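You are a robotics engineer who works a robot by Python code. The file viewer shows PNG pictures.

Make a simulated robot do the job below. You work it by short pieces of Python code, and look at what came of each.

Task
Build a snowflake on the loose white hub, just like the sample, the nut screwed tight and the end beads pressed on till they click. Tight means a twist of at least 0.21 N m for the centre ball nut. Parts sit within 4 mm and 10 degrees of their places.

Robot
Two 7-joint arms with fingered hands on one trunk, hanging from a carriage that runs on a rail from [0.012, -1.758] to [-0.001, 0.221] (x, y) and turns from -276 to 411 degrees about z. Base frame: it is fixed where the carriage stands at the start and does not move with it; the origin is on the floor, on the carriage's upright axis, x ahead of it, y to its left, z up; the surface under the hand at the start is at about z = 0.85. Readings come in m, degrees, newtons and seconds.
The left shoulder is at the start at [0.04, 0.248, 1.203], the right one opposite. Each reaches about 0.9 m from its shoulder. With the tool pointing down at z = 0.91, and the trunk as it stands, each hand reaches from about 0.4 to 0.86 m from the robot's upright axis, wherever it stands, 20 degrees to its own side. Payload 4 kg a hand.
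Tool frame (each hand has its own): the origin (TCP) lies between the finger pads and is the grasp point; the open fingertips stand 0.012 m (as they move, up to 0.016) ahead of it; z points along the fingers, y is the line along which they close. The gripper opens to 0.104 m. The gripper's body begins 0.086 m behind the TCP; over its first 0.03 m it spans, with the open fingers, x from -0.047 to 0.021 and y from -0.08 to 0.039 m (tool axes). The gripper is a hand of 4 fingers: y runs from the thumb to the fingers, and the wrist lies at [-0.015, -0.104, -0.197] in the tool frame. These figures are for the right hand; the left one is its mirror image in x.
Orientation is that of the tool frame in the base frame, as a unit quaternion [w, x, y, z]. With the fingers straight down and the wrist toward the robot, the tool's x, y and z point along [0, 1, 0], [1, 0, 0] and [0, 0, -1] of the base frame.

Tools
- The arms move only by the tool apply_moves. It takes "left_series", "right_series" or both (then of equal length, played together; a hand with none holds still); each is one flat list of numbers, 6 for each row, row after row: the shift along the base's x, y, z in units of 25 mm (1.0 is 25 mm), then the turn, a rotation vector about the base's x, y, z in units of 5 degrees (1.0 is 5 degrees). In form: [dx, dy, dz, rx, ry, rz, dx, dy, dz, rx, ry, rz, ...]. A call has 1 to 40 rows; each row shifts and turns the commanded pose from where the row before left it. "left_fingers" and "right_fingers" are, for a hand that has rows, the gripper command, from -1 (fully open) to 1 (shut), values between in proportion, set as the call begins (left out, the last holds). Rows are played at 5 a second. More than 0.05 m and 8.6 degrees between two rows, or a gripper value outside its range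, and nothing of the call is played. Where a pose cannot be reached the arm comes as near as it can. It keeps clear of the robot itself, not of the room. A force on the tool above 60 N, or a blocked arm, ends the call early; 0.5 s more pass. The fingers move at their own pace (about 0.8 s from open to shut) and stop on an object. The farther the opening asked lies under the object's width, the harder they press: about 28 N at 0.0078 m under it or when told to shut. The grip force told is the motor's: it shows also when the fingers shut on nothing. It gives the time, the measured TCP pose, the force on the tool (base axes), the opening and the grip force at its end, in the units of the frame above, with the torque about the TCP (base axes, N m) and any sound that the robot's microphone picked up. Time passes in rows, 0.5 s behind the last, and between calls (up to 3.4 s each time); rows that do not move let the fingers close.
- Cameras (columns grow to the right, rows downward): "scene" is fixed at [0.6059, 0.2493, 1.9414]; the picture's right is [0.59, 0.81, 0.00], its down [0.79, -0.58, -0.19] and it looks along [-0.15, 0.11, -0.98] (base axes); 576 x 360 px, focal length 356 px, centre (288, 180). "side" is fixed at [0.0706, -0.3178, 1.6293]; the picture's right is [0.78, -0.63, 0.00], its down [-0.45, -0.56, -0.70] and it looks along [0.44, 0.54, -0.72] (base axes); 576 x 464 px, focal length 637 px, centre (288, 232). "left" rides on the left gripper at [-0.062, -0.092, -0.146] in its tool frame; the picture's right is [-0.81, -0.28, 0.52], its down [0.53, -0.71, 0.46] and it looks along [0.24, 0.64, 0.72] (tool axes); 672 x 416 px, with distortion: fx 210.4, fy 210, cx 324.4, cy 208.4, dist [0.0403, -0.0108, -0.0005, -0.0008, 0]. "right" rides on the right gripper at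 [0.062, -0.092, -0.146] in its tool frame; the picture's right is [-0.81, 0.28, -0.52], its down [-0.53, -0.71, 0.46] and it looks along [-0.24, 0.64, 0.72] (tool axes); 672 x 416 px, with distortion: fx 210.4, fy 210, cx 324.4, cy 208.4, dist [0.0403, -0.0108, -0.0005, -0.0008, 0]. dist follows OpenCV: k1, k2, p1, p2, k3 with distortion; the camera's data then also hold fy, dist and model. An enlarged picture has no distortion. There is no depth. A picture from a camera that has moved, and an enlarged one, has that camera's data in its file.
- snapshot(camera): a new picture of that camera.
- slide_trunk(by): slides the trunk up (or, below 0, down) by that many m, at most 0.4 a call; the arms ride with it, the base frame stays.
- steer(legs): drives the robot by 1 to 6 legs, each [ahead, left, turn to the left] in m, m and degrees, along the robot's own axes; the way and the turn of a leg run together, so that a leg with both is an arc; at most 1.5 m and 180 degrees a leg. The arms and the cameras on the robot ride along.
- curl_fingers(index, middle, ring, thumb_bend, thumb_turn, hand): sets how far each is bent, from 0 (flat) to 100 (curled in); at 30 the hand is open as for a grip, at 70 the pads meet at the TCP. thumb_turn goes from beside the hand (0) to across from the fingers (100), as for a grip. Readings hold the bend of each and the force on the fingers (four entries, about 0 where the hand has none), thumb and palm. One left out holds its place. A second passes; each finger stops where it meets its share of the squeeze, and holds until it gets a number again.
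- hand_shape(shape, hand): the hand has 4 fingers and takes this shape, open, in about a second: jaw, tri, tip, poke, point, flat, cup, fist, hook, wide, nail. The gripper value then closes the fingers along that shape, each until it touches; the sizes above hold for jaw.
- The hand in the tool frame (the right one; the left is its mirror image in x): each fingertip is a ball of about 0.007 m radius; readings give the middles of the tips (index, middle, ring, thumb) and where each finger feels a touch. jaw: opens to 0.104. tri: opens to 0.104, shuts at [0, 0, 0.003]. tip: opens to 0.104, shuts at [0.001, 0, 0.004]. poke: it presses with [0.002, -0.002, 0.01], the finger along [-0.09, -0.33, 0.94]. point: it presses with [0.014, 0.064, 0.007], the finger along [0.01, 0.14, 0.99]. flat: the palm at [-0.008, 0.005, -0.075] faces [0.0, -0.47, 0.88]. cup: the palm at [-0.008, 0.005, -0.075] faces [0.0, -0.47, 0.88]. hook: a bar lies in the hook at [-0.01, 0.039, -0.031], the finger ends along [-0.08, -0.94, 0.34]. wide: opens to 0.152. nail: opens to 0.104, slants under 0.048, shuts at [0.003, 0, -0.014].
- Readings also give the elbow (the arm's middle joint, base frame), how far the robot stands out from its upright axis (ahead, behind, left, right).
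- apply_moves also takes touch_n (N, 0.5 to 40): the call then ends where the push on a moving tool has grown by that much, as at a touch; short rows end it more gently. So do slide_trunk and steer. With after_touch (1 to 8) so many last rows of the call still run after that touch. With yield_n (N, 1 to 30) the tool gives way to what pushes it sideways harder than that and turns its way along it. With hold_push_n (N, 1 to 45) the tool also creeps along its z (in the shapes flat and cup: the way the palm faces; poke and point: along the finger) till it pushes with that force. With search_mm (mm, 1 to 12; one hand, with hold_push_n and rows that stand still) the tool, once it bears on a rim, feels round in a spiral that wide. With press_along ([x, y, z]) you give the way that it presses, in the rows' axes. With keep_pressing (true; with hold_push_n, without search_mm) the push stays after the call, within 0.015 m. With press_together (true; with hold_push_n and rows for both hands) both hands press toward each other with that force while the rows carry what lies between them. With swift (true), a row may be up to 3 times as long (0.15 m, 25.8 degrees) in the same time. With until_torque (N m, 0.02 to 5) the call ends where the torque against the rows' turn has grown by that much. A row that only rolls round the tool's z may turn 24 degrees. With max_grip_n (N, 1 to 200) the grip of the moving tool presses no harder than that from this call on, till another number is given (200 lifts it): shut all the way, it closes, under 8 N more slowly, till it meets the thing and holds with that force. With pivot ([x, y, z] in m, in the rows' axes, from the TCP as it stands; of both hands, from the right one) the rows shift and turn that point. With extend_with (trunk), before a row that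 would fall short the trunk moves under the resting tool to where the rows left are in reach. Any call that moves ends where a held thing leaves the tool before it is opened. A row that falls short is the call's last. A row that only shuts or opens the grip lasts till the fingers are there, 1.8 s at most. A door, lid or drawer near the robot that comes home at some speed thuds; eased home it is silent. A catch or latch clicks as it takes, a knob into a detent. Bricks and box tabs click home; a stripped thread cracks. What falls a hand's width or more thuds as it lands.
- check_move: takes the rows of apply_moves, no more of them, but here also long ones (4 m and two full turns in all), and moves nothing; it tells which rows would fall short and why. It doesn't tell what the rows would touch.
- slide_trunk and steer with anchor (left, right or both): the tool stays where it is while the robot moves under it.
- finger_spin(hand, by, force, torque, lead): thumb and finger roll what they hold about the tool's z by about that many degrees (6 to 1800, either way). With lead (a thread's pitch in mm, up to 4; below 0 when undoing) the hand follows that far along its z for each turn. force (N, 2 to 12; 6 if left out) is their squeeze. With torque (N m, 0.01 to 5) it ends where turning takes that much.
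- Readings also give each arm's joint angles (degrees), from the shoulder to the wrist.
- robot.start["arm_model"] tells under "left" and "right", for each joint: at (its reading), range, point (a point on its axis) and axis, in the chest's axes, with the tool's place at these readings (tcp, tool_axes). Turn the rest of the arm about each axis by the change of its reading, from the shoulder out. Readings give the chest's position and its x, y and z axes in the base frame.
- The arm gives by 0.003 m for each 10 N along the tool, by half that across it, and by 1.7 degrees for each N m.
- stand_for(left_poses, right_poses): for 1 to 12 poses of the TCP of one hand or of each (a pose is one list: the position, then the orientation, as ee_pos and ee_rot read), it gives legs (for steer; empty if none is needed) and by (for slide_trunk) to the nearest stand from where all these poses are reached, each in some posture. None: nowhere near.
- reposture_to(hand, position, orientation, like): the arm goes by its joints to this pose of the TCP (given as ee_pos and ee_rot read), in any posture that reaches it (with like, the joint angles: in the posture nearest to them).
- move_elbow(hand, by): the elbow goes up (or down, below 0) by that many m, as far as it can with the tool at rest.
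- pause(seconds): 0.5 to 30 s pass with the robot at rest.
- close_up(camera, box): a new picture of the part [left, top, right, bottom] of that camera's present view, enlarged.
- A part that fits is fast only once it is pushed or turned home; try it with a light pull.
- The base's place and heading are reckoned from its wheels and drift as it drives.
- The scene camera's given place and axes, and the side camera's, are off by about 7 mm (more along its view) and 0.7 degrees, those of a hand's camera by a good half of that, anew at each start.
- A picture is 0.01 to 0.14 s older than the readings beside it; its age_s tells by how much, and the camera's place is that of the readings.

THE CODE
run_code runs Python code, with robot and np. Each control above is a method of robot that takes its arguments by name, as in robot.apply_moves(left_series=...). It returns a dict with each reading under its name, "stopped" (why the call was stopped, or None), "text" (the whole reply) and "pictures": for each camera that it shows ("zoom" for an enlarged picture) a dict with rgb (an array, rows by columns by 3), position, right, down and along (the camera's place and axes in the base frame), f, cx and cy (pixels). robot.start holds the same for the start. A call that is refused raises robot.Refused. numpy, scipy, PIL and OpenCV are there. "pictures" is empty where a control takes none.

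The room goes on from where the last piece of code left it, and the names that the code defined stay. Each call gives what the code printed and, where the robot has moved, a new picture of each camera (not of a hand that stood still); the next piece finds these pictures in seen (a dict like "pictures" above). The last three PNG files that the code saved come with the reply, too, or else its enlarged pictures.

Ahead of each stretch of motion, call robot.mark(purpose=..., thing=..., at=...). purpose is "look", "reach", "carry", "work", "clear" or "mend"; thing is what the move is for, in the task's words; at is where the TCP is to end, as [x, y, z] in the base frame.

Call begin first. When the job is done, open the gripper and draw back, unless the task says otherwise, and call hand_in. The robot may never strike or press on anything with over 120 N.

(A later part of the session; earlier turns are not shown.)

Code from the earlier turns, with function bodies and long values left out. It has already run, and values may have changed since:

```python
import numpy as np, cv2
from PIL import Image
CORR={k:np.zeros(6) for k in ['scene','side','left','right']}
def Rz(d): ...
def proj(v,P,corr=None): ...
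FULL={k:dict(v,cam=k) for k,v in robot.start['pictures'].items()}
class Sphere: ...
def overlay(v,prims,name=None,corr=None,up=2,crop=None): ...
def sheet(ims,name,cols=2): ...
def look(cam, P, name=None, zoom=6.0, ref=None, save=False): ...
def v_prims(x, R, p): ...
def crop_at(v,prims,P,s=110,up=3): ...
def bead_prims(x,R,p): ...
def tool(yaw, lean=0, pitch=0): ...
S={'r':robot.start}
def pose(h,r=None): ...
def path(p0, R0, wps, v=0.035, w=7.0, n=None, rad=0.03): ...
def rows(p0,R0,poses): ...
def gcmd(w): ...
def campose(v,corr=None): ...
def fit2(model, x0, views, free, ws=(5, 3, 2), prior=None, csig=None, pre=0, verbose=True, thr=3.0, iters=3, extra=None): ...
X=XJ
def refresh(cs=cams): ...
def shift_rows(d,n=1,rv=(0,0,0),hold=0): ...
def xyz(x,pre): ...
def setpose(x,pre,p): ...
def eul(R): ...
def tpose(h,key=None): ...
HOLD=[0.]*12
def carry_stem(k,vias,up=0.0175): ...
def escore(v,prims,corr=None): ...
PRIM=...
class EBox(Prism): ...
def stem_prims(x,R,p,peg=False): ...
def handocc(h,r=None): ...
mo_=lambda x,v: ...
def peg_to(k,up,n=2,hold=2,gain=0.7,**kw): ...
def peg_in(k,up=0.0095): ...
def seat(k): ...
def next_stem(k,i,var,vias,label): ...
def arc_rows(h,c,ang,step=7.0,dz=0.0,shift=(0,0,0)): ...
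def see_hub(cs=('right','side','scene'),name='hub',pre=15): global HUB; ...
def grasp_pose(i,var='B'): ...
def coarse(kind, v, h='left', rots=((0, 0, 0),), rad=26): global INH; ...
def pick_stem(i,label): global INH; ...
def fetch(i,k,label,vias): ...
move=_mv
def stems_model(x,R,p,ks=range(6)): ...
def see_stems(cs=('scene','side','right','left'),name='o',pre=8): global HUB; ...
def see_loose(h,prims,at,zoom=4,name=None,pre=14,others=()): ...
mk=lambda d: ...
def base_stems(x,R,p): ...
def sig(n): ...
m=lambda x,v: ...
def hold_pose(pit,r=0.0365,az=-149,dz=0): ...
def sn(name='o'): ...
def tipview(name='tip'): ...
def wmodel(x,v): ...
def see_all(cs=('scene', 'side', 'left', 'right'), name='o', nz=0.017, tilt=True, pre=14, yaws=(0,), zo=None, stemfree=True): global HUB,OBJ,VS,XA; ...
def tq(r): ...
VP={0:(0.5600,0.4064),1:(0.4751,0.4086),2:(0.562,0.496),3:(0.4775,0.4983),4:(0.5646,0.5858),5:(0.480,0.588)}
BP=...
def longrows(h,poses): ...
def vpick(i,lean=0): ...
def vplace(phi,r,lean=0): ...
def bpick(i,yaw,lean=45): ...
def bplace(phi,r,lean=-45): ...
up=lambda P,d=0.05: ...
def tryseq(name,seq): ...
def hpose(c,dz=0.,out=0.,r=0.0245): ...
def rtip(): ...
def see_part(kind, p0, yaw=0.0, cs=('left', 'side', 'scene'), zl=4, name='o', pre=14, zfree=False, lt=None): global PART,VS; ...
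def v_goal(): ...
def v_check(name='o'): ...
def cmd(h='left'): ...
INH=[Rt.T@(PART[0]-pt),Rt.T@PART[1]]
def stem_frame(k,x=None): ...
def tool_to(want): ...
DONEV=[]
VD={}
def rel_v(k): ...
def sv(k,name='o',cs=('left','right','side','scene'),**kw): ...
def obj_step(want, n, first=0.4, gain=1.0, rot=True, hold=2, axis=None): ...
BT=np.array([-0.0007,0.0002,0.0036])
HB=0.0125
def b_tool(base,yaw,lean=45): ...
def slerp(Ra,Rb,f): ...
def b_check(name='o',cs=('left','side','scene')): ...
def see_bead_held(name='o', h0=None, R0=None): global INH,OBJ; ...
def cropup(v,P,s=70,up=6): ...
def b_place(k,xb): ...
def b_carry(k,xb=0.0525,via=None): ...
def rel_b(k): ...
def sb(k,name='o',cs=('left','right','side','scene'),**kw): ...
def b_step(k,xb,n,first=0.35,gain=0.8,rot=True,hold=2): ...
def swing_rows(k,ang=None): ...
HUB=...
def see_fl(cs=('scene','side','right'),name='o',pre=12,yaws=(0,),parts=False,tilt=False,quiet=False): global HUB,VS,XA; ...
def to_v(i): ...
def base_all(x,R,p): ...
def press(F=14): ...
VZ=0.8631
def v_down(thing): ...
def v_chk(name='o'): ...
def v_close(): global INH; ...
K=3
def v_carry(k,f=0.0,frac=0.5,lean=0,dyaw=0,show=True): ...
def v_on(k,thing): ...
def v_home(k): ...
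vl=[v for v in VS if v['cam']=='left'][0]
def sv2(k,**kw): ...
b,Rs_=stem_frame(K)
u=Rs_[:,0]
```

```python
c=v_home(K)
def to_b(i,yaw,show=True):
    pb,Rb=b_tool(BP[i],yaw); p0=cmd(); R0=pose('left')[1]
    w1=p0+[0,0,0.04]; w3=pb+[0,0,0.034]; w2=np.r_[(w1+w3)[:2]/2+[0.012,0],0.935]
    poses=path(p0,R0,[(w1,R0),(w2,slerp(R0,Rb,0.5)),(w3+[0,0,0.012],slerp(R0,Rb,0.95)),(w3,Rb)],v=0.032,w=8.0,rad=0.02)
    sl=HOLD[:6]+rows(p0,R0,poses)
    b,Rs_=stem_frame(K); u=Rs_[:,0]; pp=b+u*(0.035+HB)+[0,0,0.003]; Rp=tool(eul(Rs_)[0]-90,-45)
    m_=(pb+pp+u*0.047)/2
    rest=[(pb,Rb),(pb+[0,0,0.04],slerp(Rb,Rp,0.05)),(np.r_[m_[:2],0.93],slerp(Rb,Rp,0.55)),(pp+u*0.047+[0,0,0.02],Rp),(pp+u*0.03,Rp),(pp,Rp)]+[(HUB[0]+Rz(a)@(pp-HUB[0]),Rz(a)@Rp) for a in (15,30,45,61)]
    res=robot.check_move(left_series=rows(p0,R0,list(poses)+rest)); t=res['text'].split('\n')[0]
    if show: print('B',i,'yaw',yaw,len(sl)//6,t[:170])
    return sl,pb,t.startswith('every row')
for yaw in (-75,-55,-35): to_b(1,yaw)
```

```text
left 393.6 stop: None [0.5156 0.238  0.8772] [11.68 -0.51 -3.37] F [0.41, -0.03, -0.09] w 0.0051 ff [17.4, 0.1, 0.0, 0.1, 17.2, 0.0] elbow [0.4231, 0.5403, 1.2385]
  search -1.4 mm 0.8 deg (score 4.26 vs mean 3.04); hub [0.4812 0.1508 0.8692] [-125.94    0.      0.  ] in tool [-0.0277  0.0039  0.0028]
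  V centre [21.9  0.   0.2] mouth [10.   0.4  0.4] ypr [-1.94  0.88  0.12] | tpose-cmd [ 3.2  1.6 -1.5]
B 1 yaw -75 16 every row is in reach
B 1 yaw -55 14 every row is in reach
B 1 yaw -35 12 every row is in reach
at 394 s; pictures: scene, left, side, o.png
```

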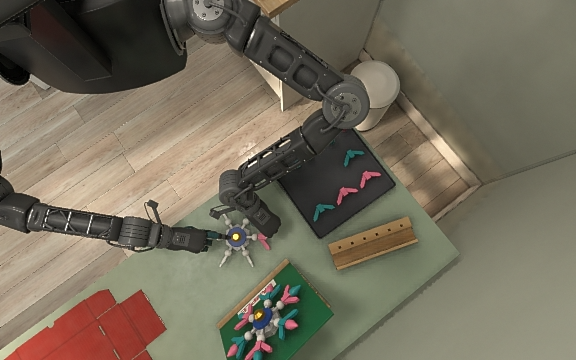

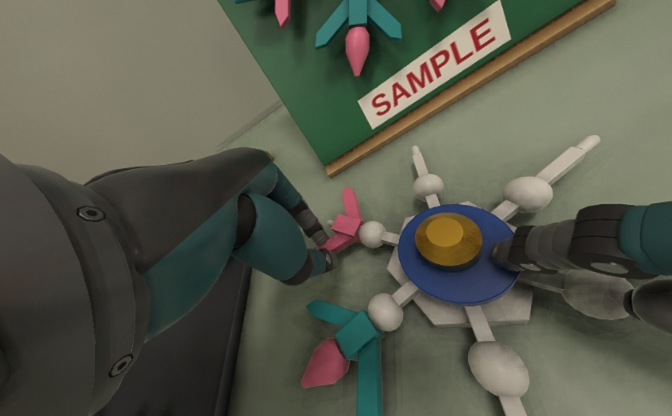

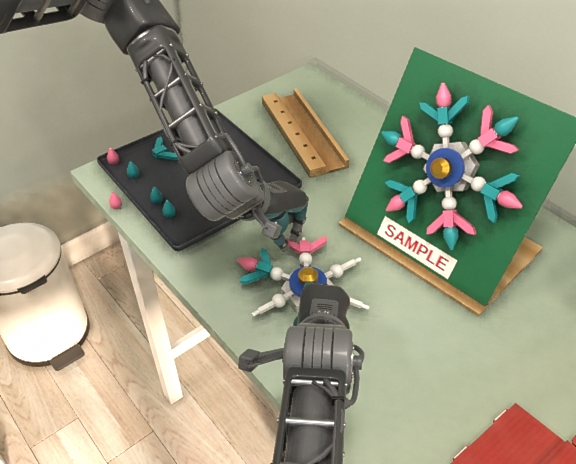

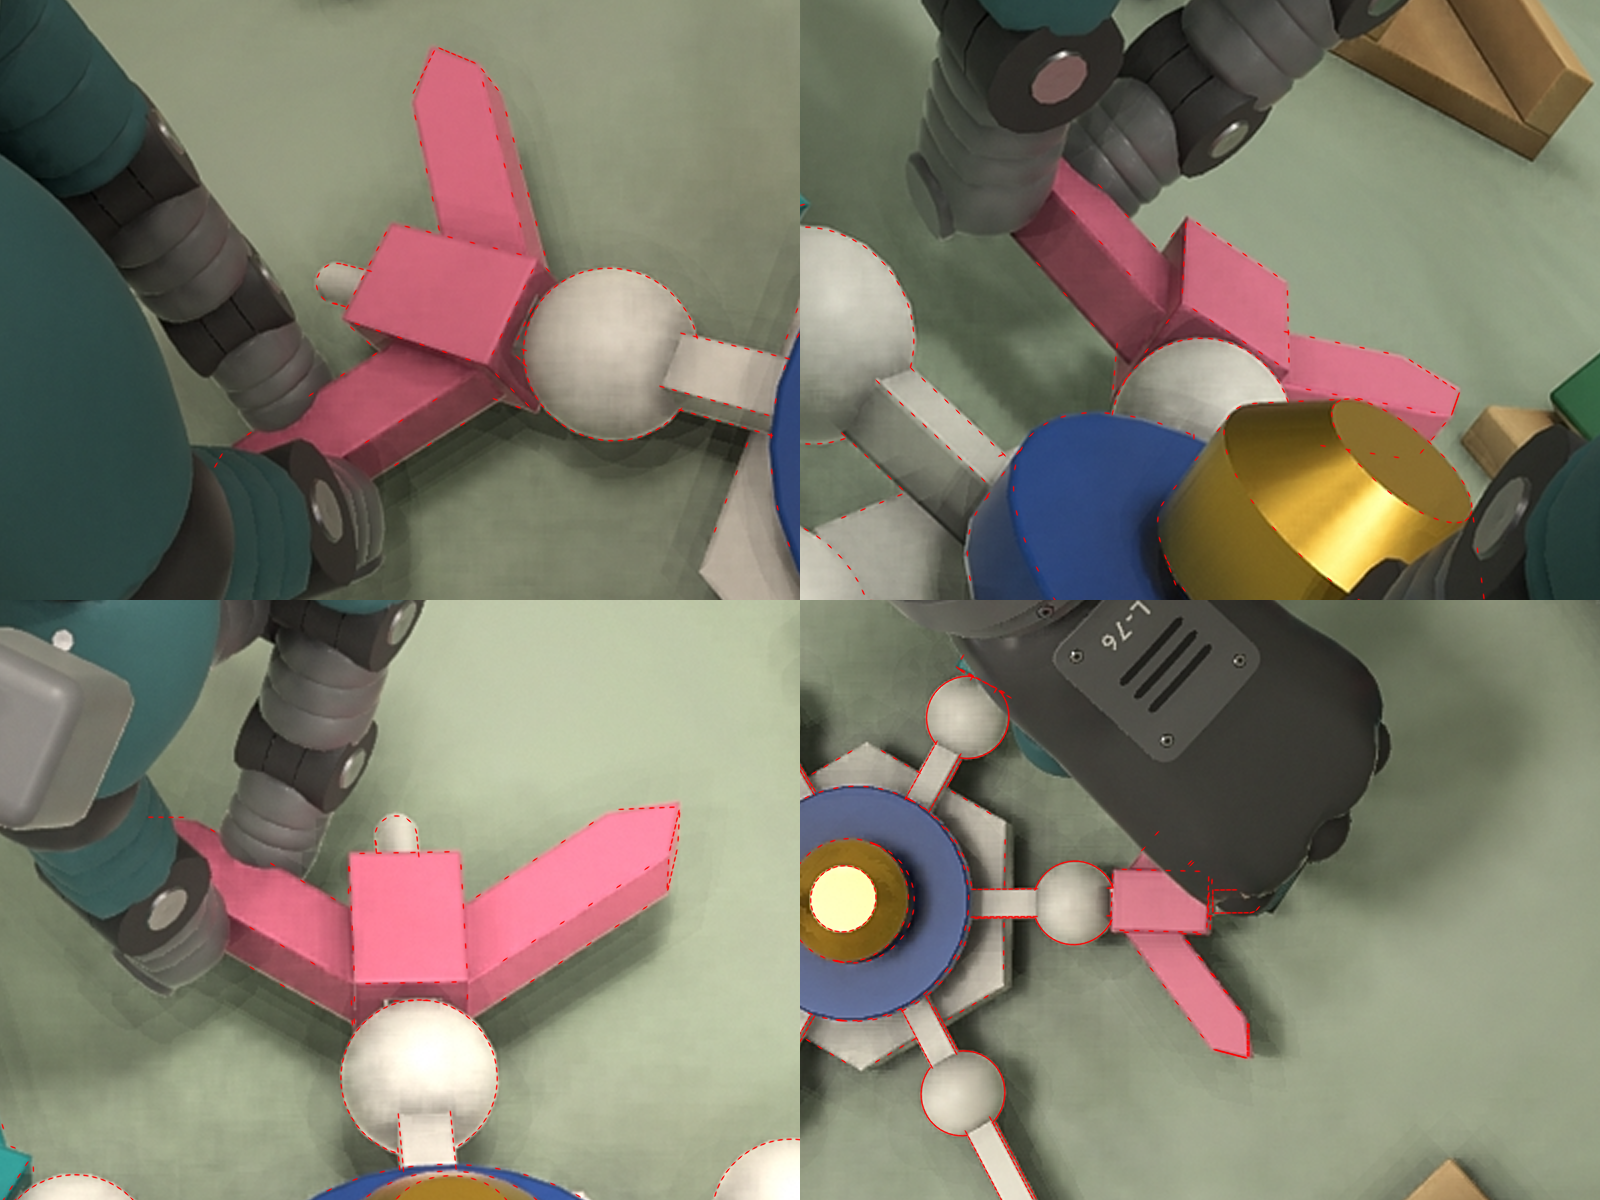

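```python
DONEV.append(K); VD[K]=c[0]
LV={i:np.array([*VP[i],VZ]) for i in (0,2,4,5)}; LB={i:np.array(BP[i]) for i in (1,2,3,4,5)}
for i in (1,2,4,5): LB[i][2]=0.8558
def survey(vs,bs):
    refresh(['scene','side']); occ=handocc('left')
    for kind,D,ids in (('v',LV,vs),('bead',LB,bs)):
        for i in ids:
            V2=[look(c_,D[i]+[0,0,0.01],zoom=6) for c_ in ('scene','side')]
            x=dict(X); setpose(x,'o',D[i]); m=lambda x,v: PRIM[kind](x,Rz(-1.36),xyz(x,'o'))+occ
            x,_=fit2(m,x,V2,['ox','oy'],ws=(10,6,3,2),prior={'ox':(D[i][0],0.002),'oy':(D[i][1],0.002)},verbose=1); print(kind,i,D[i],'->',xyz(x,'o')); D[i]=xyz(x,'o')
survey((0,2,4,5),(1,2,3,4,5))
```

```text
views: sc:124/0.36 si:8/0.75
  ox=559.87(0.07), oy=406.39(0.09)
v 0 [0.56   0.4064 0.8631] -> [0.5599 0.4064 0.8631]
 views: sc:141/0.32 si:23/0.82
  ox=562.15(0.06), oy=496.09(0.08)
v 2 [0.562  0.496  0.8631] -> [0.5621 0.4961 0.8631]
 views: sc:139/0.24 si:20/0.68
  ox=564.55(0.06), oy=585.80(0.08)
v 4 [0.5646 0.5858 0.8631] -> [0.5646 0.5858 0.8631]
 views: sc:138/0.41 si:108/0.34
  ox=479.80(0.04), oy=588.03(0.06)
v 5 [0.48   0.588  0.8631] -> [0.4798 0.588  0.8631]
 views: sc:36/0.97 si:84/0.28
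  ox=405.80(0.05), oy=433.88(0.07)
bead 1 [0.406  0.434  0.8558] -> [0.4058 0.4339 0.8558]
 views: sc:7/0.77 si:84/0.28
  ox=406.95(0.05), oy=477.69(0.07)
bead 2 [0.407  0.478  0.8558] -> [0.4069 0.4777 0.8558]
 views: sc:6/1.15 si:86/0.18
  ox=346.19(0.05), oy=517.23(0.07)
bead 3 [0.346  0.517  0.8512] -> [0.3462 0.5172 0.8512]
 views: sc:18/0.63 si:86/0.31
  ox=409.28(0.05), oy=565.50(0.08)
bead 4 [0.409  0.566  0.8558] -> [0.4093 0.5655 0.8558]
 views: sc:15/0.76 si:85/0.29
  ox=399.81(0.05), oy=624.59(0.09)
bead 5 [0.4    0.625  0.8558] -> [0.3998 0.6246 0.8558]
at 394 s; pictures: 1164_zoom.png, 1165_zoom.png, 1166_zoom.png
```

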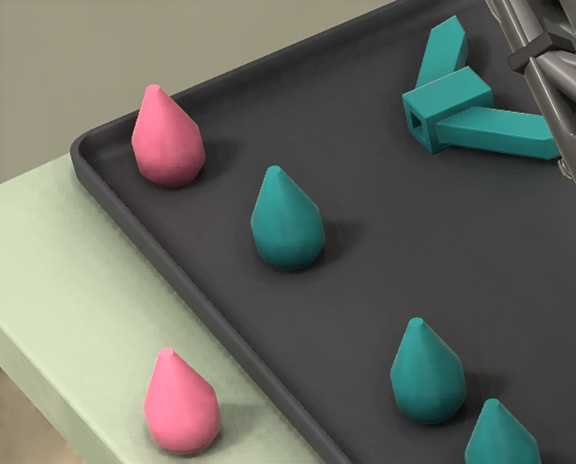

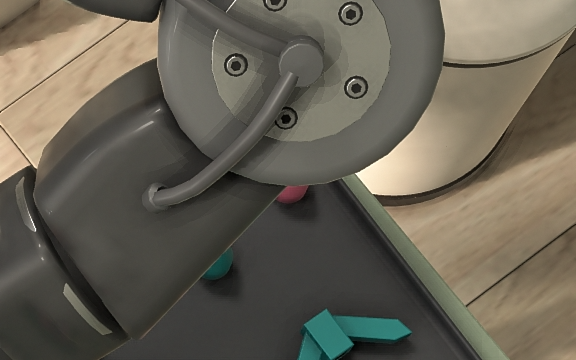

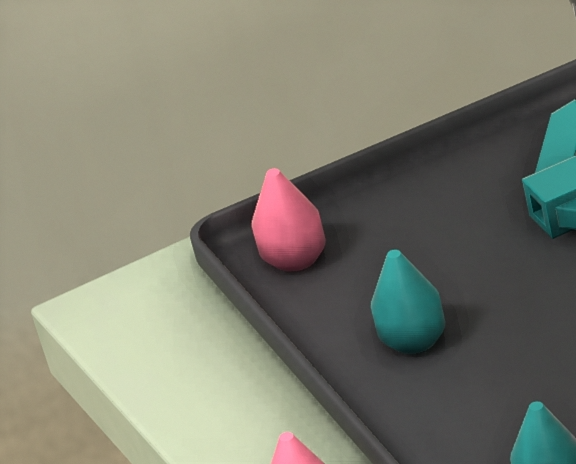

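```python
for i in LB: BP[i]=tuple(LB[i])
for i in LV: VP[i]=tuple(LV[i][:2])
def b_check2(i,name='o'):
    # tool pose from the hand camera, with the other parts as landmarks
    global PART,VS
    refresh(['left','scene']); CORR.pop('tleft',None); occ=handocc('left')+handocc('right')
    marks=[LB[i]+[0,0,0.016]]; full=FULL['left']; c,Rc=campose(full)
    for P in [HUB[0]]+[LB[j]+[0,0,0.016] for j in LB if j!=i]+[LV[j] for j in LV]:
        if (P-c)@Rc[:,2]<0.05: continue
        uv=proj(full,P)
        if 300<uv[0]<640 and 25<uv[1]<390 and all(np.linalg.norm(uv-proj(full,Q))>45 for Q in marks) and len(marks)<4: marks.append(P)
    VS=[look('left',P,zoom=4) for P in marks]
    for v in VS: v['grp']='tleft'; v['wmul']=1.2
    pr=base_all(X,HUB[1],HUB[0])+sum([bead_prims(X,np.eye(3),LB[j]) for j in LB],[])+sum([v_prims(X,Rz(-1.36),LV[j]) for j in LV],[])
    x,c_=fit2(lambda x,v:pr+occ,X,VS,[],ws=(7,5,3,2),pre=10,csig={'tleft':np.array([.001]*3+[.003]*3)},verbose=2); CORR.update(c_)
    PART=[LB[i].copy(),np.eye(3)]
    pt,Rt=tpose('left'); e=Rt.T@(PART[0]+[0,0,HB]-pt)-BT; d=Rt@e; yv=Rt[:,1]; xv=np.cross([0,0,1.],yv)
    print('  bead off pinch: away from hand %.1f along-y %.1f up %.1f mm'%(d@xv*1000,d@yv*1000,d[2]*1000),'| tpose-cmd',np.round((pt-cmd())*1000,1))
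    tips=[Sphere(pt+Rt@(np.array(S['r']['left_fingertips'][j])+[-0.0007,0,0]),0.0062,30) for j in (0,3)]
    sc=look('scene',PART[0]+[0,0,HB],zoom=6)
    if name: sheet([overlay(v,pr+occ,up=1) for v in VS[:3]]+[crop_at(sc,bead_prims(X,np.eye(3),PART[0])+tips,PART[0]+[0,0,HB],s=90,up=3)],name)
    return d,xv,yv
BI=1; BY=-50
sl,pb,ok=to_b(BI,BY)
if ok:
    robot.mark(purpose='reach',thing='teal end bead',at=list(pb))
    r=move(left_series=sl+HOLD,left_fingers=gcmd(0.019)); print(r['left_joint angles'])
    see_fl(name=None,parts=True)
    d,xv,yv=b_check2(BI)
```

```text
B 1 yaw -50 13 every row is in reach
left 397.4 stop: None [0.404  0.435  0.9043] [-50.03  45.31  -0.07] F [-0.43, -0.02, -0.19] w 0.0204 ff [0.0, 0.0, 0.0, 0.0, 0.0, 0.1] elbow [0.2924, 0.6948, 1.2838]
[53.6, 87.9, -127.6, 140.7, -38.0, -75.6, 65.1]
  hub [0.4809 0.1506 0.8692] [-125.53    0.      0.  ] 
  yaw [-0.7  0.3 -1.6 -0.7  1.5  1. ] droop [-0.4 -0.5 -1.1 -0.2 -0.3 -0.3] lift [-0.3 -0.1 -0.4  0.1 -0.2 -0.1]
  V {4: np.float64(21.3), 3: np.float64(21.6)} bead {4: np.float64(34.9)}
 views: le:196/0.36 le:251/0.4 le:221/0.84 le:152/0.39
  
   tleft [1.11 0.16 2.02 0.66 4.28 1.24] [0.05 0.06 0.05 0.29 0.23 0.22]
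  bead off pinch: away from hand -2.3 along-y 1.7 up -34.3 mm | tpose-cmd [0.7 2.7 0.3]
at 397 s; pictures: scene, right, left, side, o.png
```

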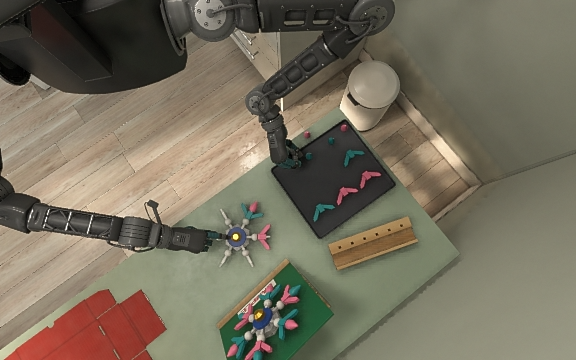

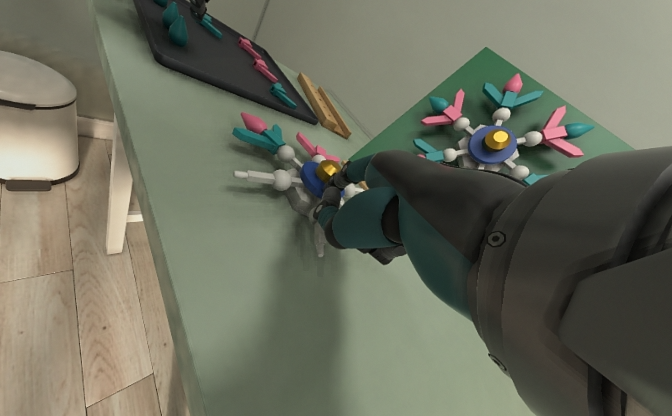

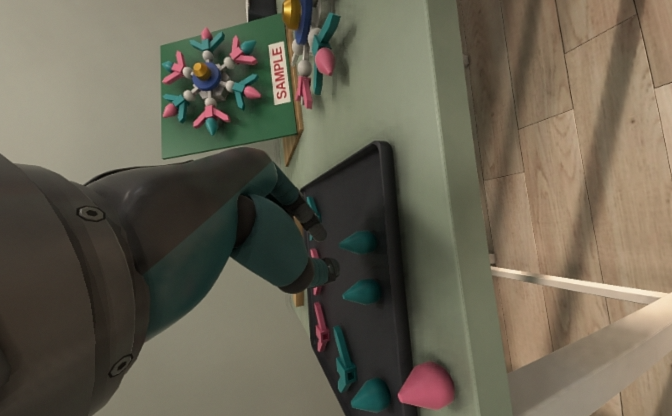

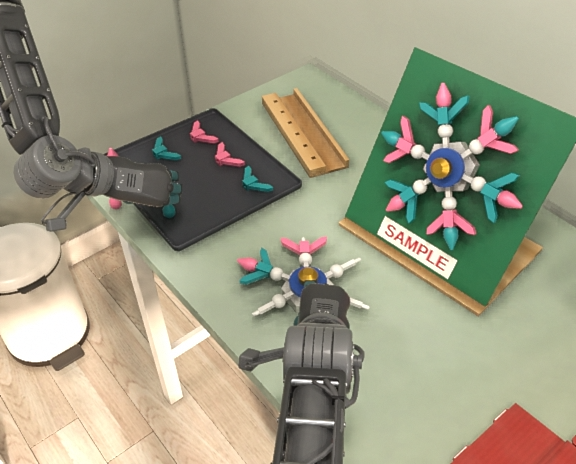

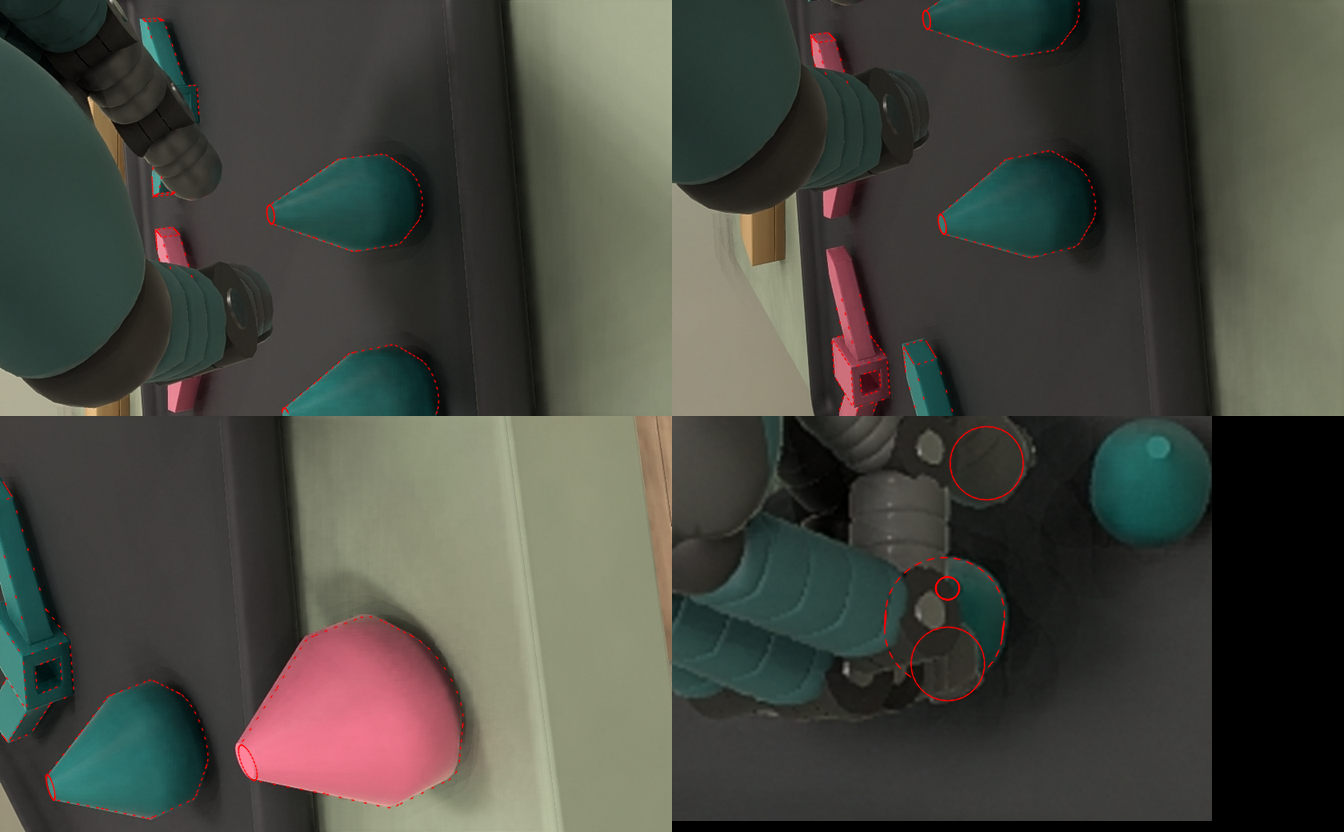

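```python
def b_down(i,yaw):
    pb,Rb=b_tool(LB[i],yaw)
    pt,Rt=tpose('left'); base=0.5*pt+0.5*cmd(); d=pb-base
    sl=rows(pt,Rt,[(pt+np.r_[d[:2]*min(1,3*f),d[2]*f],Rt) for f in (0.1,0.3,0.55,0.8,0.95,1.0)])
    r=move(left_series=sl+HOLD,left_fingers=gcmd(0.030))
    return b_check2(i)
d,xv,yv=b_down(BI,BY)
```

```text
left 399.1 stop: None [0.4033 0.434  0.8704] [-49.89  45.29  -0.13] F [0.02, -0.07, -0.2] w 0.0298 ff [0.1, 0.0, 0.0, 0.1, 0.0, 0.0] elbow [0.3077, 0.6787, 1.2595]
 views: le:55/0.31 le:128/0.5 le:273/0.49
  
   tleft [-0.19 -1.67  2.3  -3.58  2.03 -3.46] [0.08 0.07 0.09 0.49 0.37 0.27]
  bead off pinch: away from hand 1.5 along-y -0.3 up -0.9 mm | tpose-cmd [-0.7  0.2  1. ]
at 399 s; pictures: scene, left, side, o.png
```

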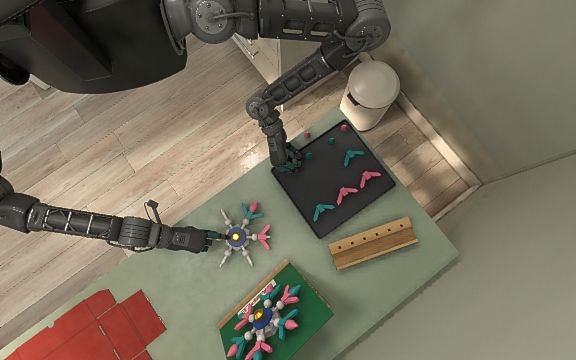

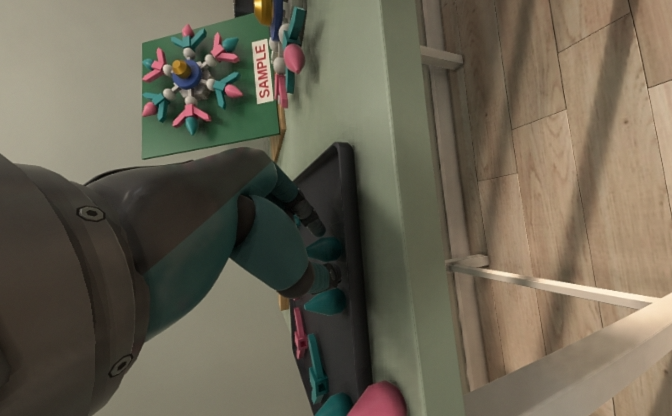

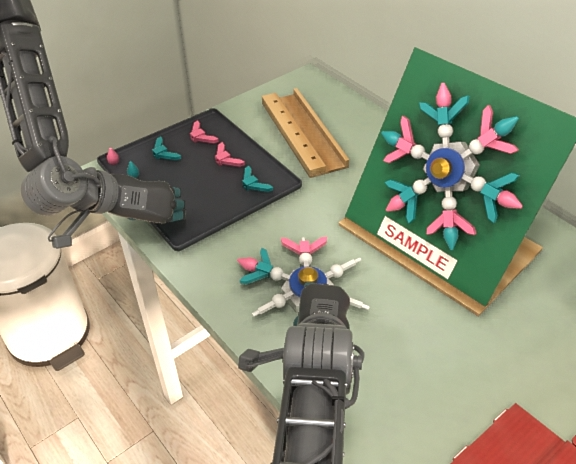

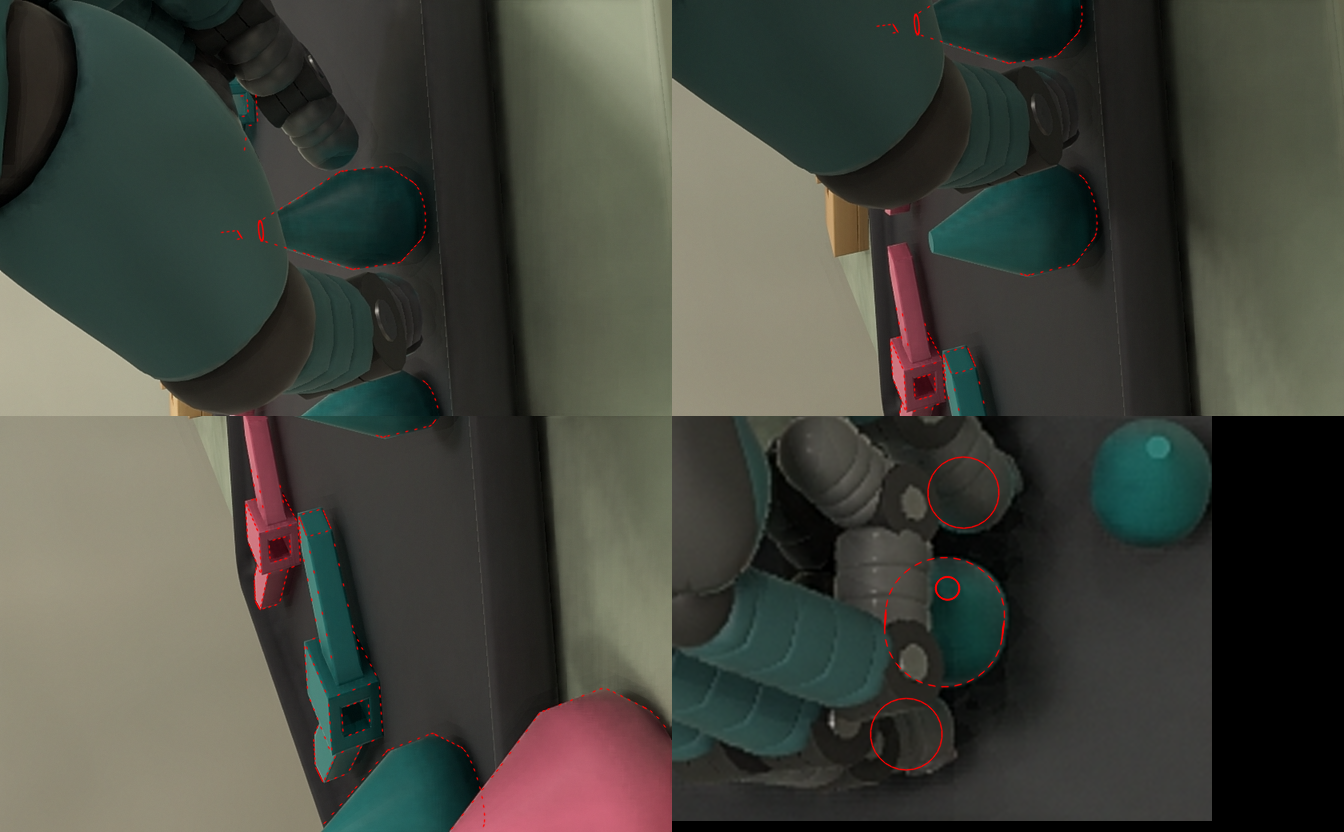

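```python
def b_close(i):
    global INH
    r=move(left_series=[0.]*18,left_fingers=1,max_grip_n=7)
    ft=np.array(r['left_fingertips']); tc=r.get('left_touch'); print(ft[0],ft[3],tc)
    p,R=pose('left'); INH=[np.array([-0.0021,0.0005,0.0030])-R.T@[0,0,HB],R.T]
    refresh(['scene']); v=look('scene',LB[i]+[0,0,HB],zoom=6); Image.fromarray(cropup(v,LB[i]+[0,0,HB],s=60,up=5)).save('pinch.png')
b_close(BI)
sl,pw,Rw=b_carry(K)
```

```text
left 400.6 stop: None [0.4034 0.4339 0.8705] [-49.89  45.29  -0.13] F [0.15, -0.08, 0.35] w 0.0158 ff [6.7, 0.0, 0.0, 0.0, 6.9, 0.1] elbow [0.3077, 0.6787, 1.2595]
[-0.0008  0.0126  0.0041] [ 0.0001 -0.0168  0.0023] [[-0.0006, 0.009, 0.0043], None, None, [0.0007, -0.0129, 0.0034]]
15 [0.5524 0.2495 0.8739] [-36.16 -44.48  -0.  ]
 easel clearance min 0.037 (row 14 of 15); hand body above table 0.010
 check: every row is in reach
left fingertips at the last pose, as now bent (base frame): [[0.55, 0.224, 0.872], [0.564, 0.272, 0.905], [0.572, 0.288, 0.9], [0.526, 0.243, 0.872]]
at 401 s; pictures: scene, right, left, side, pinch.png
```

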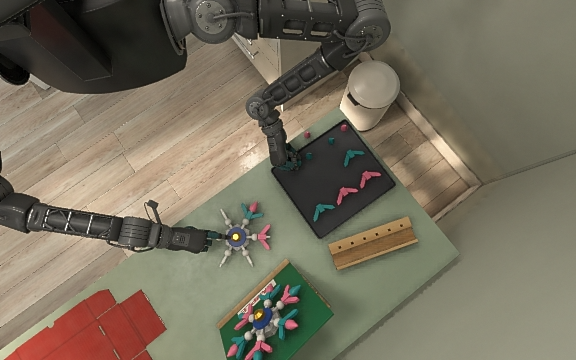

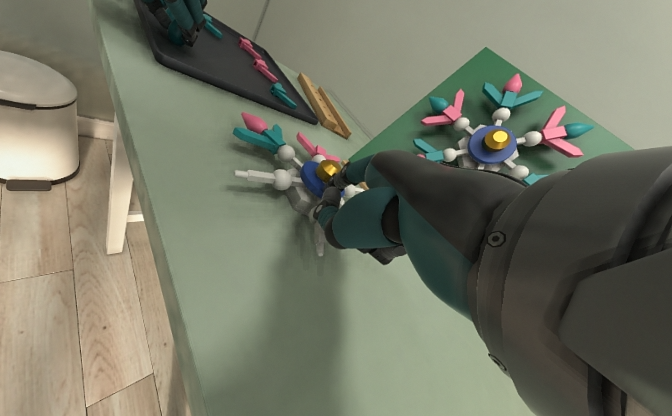

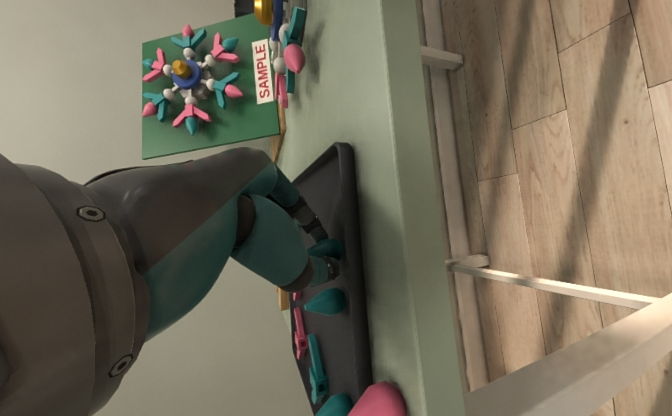

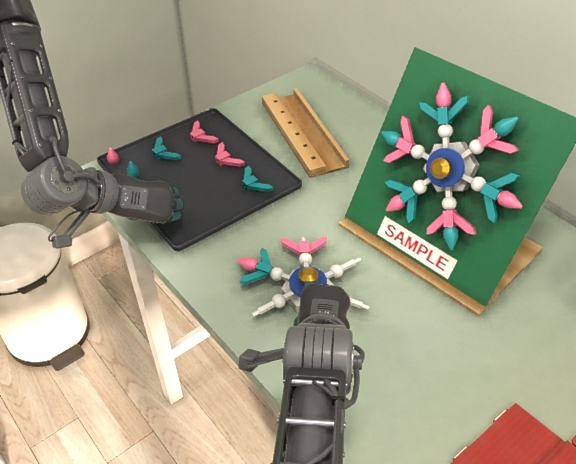

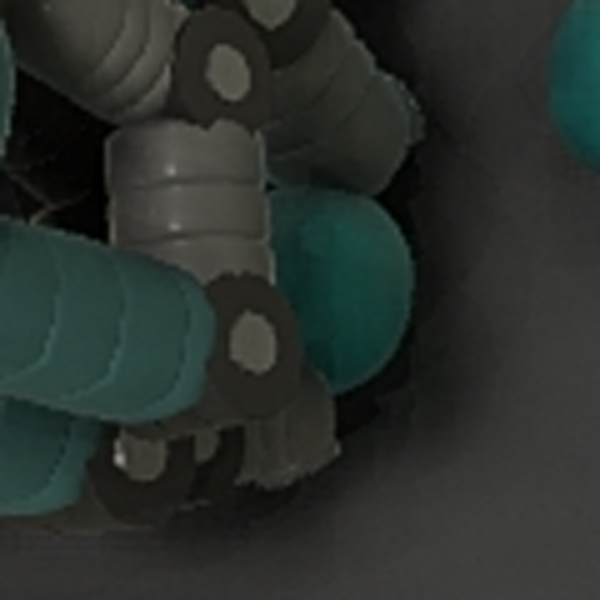

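```python
INH[0][1]=-0.0012
sl,pw,Rw=b_carry(K)
robot.mark(purpose='carry',thing='teal end bead',at=list(pw))
r=move(left_series=sl+HOLD); print(r['left_joint angles'],r.get('left_touch')); del LB[BI]
c,a=sb(K,verbose=0)
```

```text
15 [0.5537 0.2485 0.8739] [-36.16 -44.48  -0.  ]
 easel clearance min 0.035 (row 14 of 15); hand body above table 0.010
 check: every row is in reach
left fingertips at the last pose, as now bent (base frame): [[0.551, 0.223, 0.872], [0.565, 0.271, 0.905], [0.573, 0.287, 0.9], [0.528, 0.242, 0.872]]
left 404.6 stop: None [0.5537 0.2505 0.8758] [-36.1  -44.59  -0.3 ] F [0.01, -0.38, -0.03] w 0.0157 ff [6.5, 0.0, 0.1, 0.1, 6.5, 0.0] elbow [0.337, 0.6338, 1.1998]
[31.8, 67.4, -67.8, 89.0, 144.2, -25.5, -34.7] [[-0.0011, 0.0092, 0.0039], None, None, [0.0002, -0.0115, 0.0028]]
  search 0.6 mm 0.0 deg (score 4.17 vs mean 2.84); hub [0.4813 0.1509 0.8692] [-125.83    0.      0.  ] in tool [-0.01   -0.0023  0.013 ]
  bead base [51.9  2.3 -0.5] axis yaw 0.6 up -0.9 | tpose-cmd [-0.4  0.3  1. ]
at 405 s; pictures: scene, left, side, o.png
```

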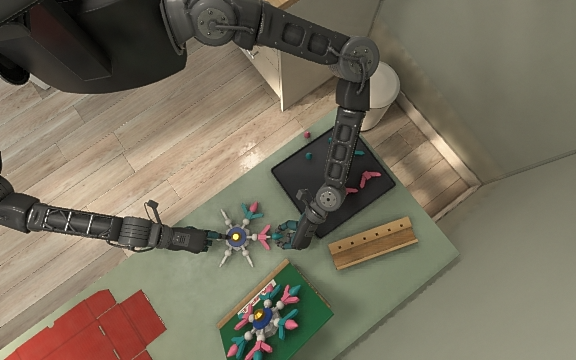

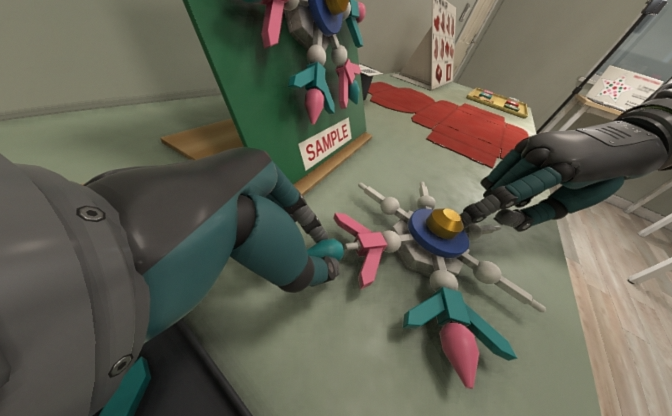

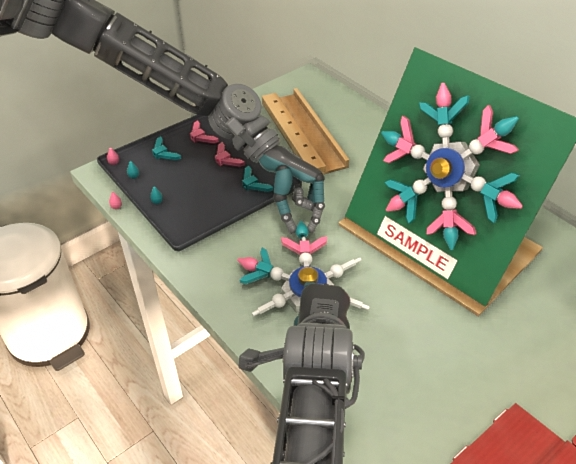

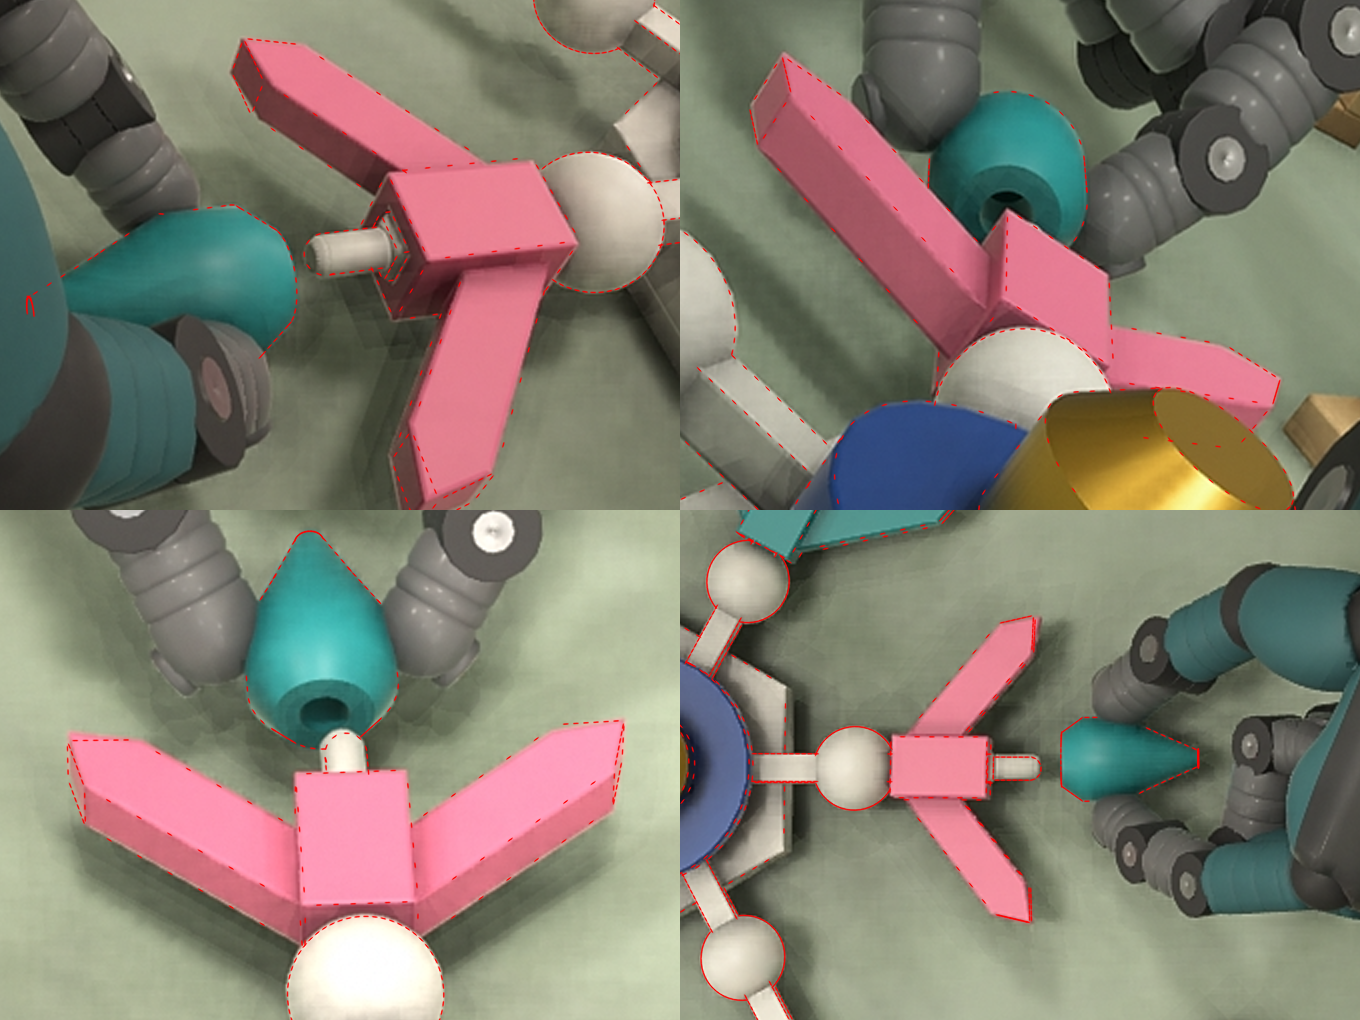

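```python
def b_nose(k):
    r=move(left_series=b_step(k,0.0445,6,rot=False),touch_n=2.8)
    c,a=sb(k,verbose=0)
    return (not r['stopped']) and c[0]<0.0462 and np.hypot(c[1],c[2])<0.0011 and a[0]>np.cos(np.radians(5)),c
def b_press(k,c,thing):
    b,Rs_=stem_frame(k); u=Rs_[:,0]; L=c[0]-0.035+0.0026
    robot.mark(purpose='work',thing=thing,at=list(pose('left')[0]-u*(L-0.001)))
    r=move(left_series=shift_rows(-u*(L-0.006)-Rs_@[0,c[1],c[2]]*0.6,3)+shift_rows(-u*0.006,5,hold=2),left_fingers=1,max_grip_n=13,touch_n=11)
    F=np.array(r.get('left_mean force',r['left_force']))@u; snap='snap' in r['text'] or 'click' in r['text']; print('  axial force %.1f'%F,'snap',snap)
    c,a=sb(k,verbose=0); return snap,c,F
def b_pull(k,F):
    b,Rs_=stem_frame(k); u=Rs_[:,0]
    r=move(left_series=shift_rows(u*(0.0022+max(F,0)*0.0009),3,hold=2)); print('  pull force %.1f'%(np.array(r['left_mean force'])@u))
    c,a=sb(k,verbose=0,name='pull'); return c
ok,c=b_nose(K)
if ok:
    snapd,c,F=b_press(K,c,'teal end bead')
    if snapd: c=b_pull(K,F)
```

```text
left 406.4 stop: None [0.5513 0.2434 0.8741] [-36.1  -44.59  -0.3 ] F [0.22, -0.14, 0.35] w 0.0159 ff [6.6, 0.0, 0.1, 0.0, 6.6, 0.0] elbow [0.3407, 0.6289, 1.2009]
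  search -0.6 mm -0.8 deg (score 4.20 vs mean 2.87); hub [0.4812 0.1508 0.8692] [-125.66    0.      0.  ] in tool [-0.0112 -0.0032  0.0127]
  bead base [45.3  0.3 -0.5] axis yaw 0.5 up -3.8 | tpose-cmd [ 0.9  1.  -0.5]
left 408.9 stop: None [0.5443 0.2348 0.8762] [-35.87 -44.46  -0.25] F [1.3, 2.04, 1.55] w 0.0159 ff [12.9, 0.0, 0.1, 0.1, 12.9, 0.0] elbow [0.3422, 0.6306, 1.1974]
   | heard: snap
  axial force 2.4 snap True
  search 0.0 mm 0.0 deg (score 4.09 vs mean 3.02); hub [0.4805 0.1498 0.8692] [-125.78    0.      0.  ] in tool [-0.0106 -0.002   0.0126]
  bead base [35.4  0.3  0.2] axis yaw -0.3 up -1.5 | tpose-cmd [0.7 2.6 0.4]
left 410.1 stop: None [0.5461 0.2338 0.8753] [-36.21 -44.71  -0.28] F [-0.84, -0.58, 1.33] w 0.0159 ff [12.4, 0.1, 0.0, 0.0, 12.4, 0.1] elbow [0.344, 0.6299, 1.1984]
  pull force -1.0
  search -0.4 mm 0.0 deg (score 4.30 vs mean 3.10); hub [0.4808 0.1499 0.8692] [-126.23    0.      0.  ] in tool [-0.0102 -0.0032  0.0128]
  bead base [35.4  0.4  0.3] axis yaw 0.4 up -1.6 | tpose-cmd [-0.2 -1.9  0.9]
at 410 s; pictures: scene, left, side, o.png, pull.png
```

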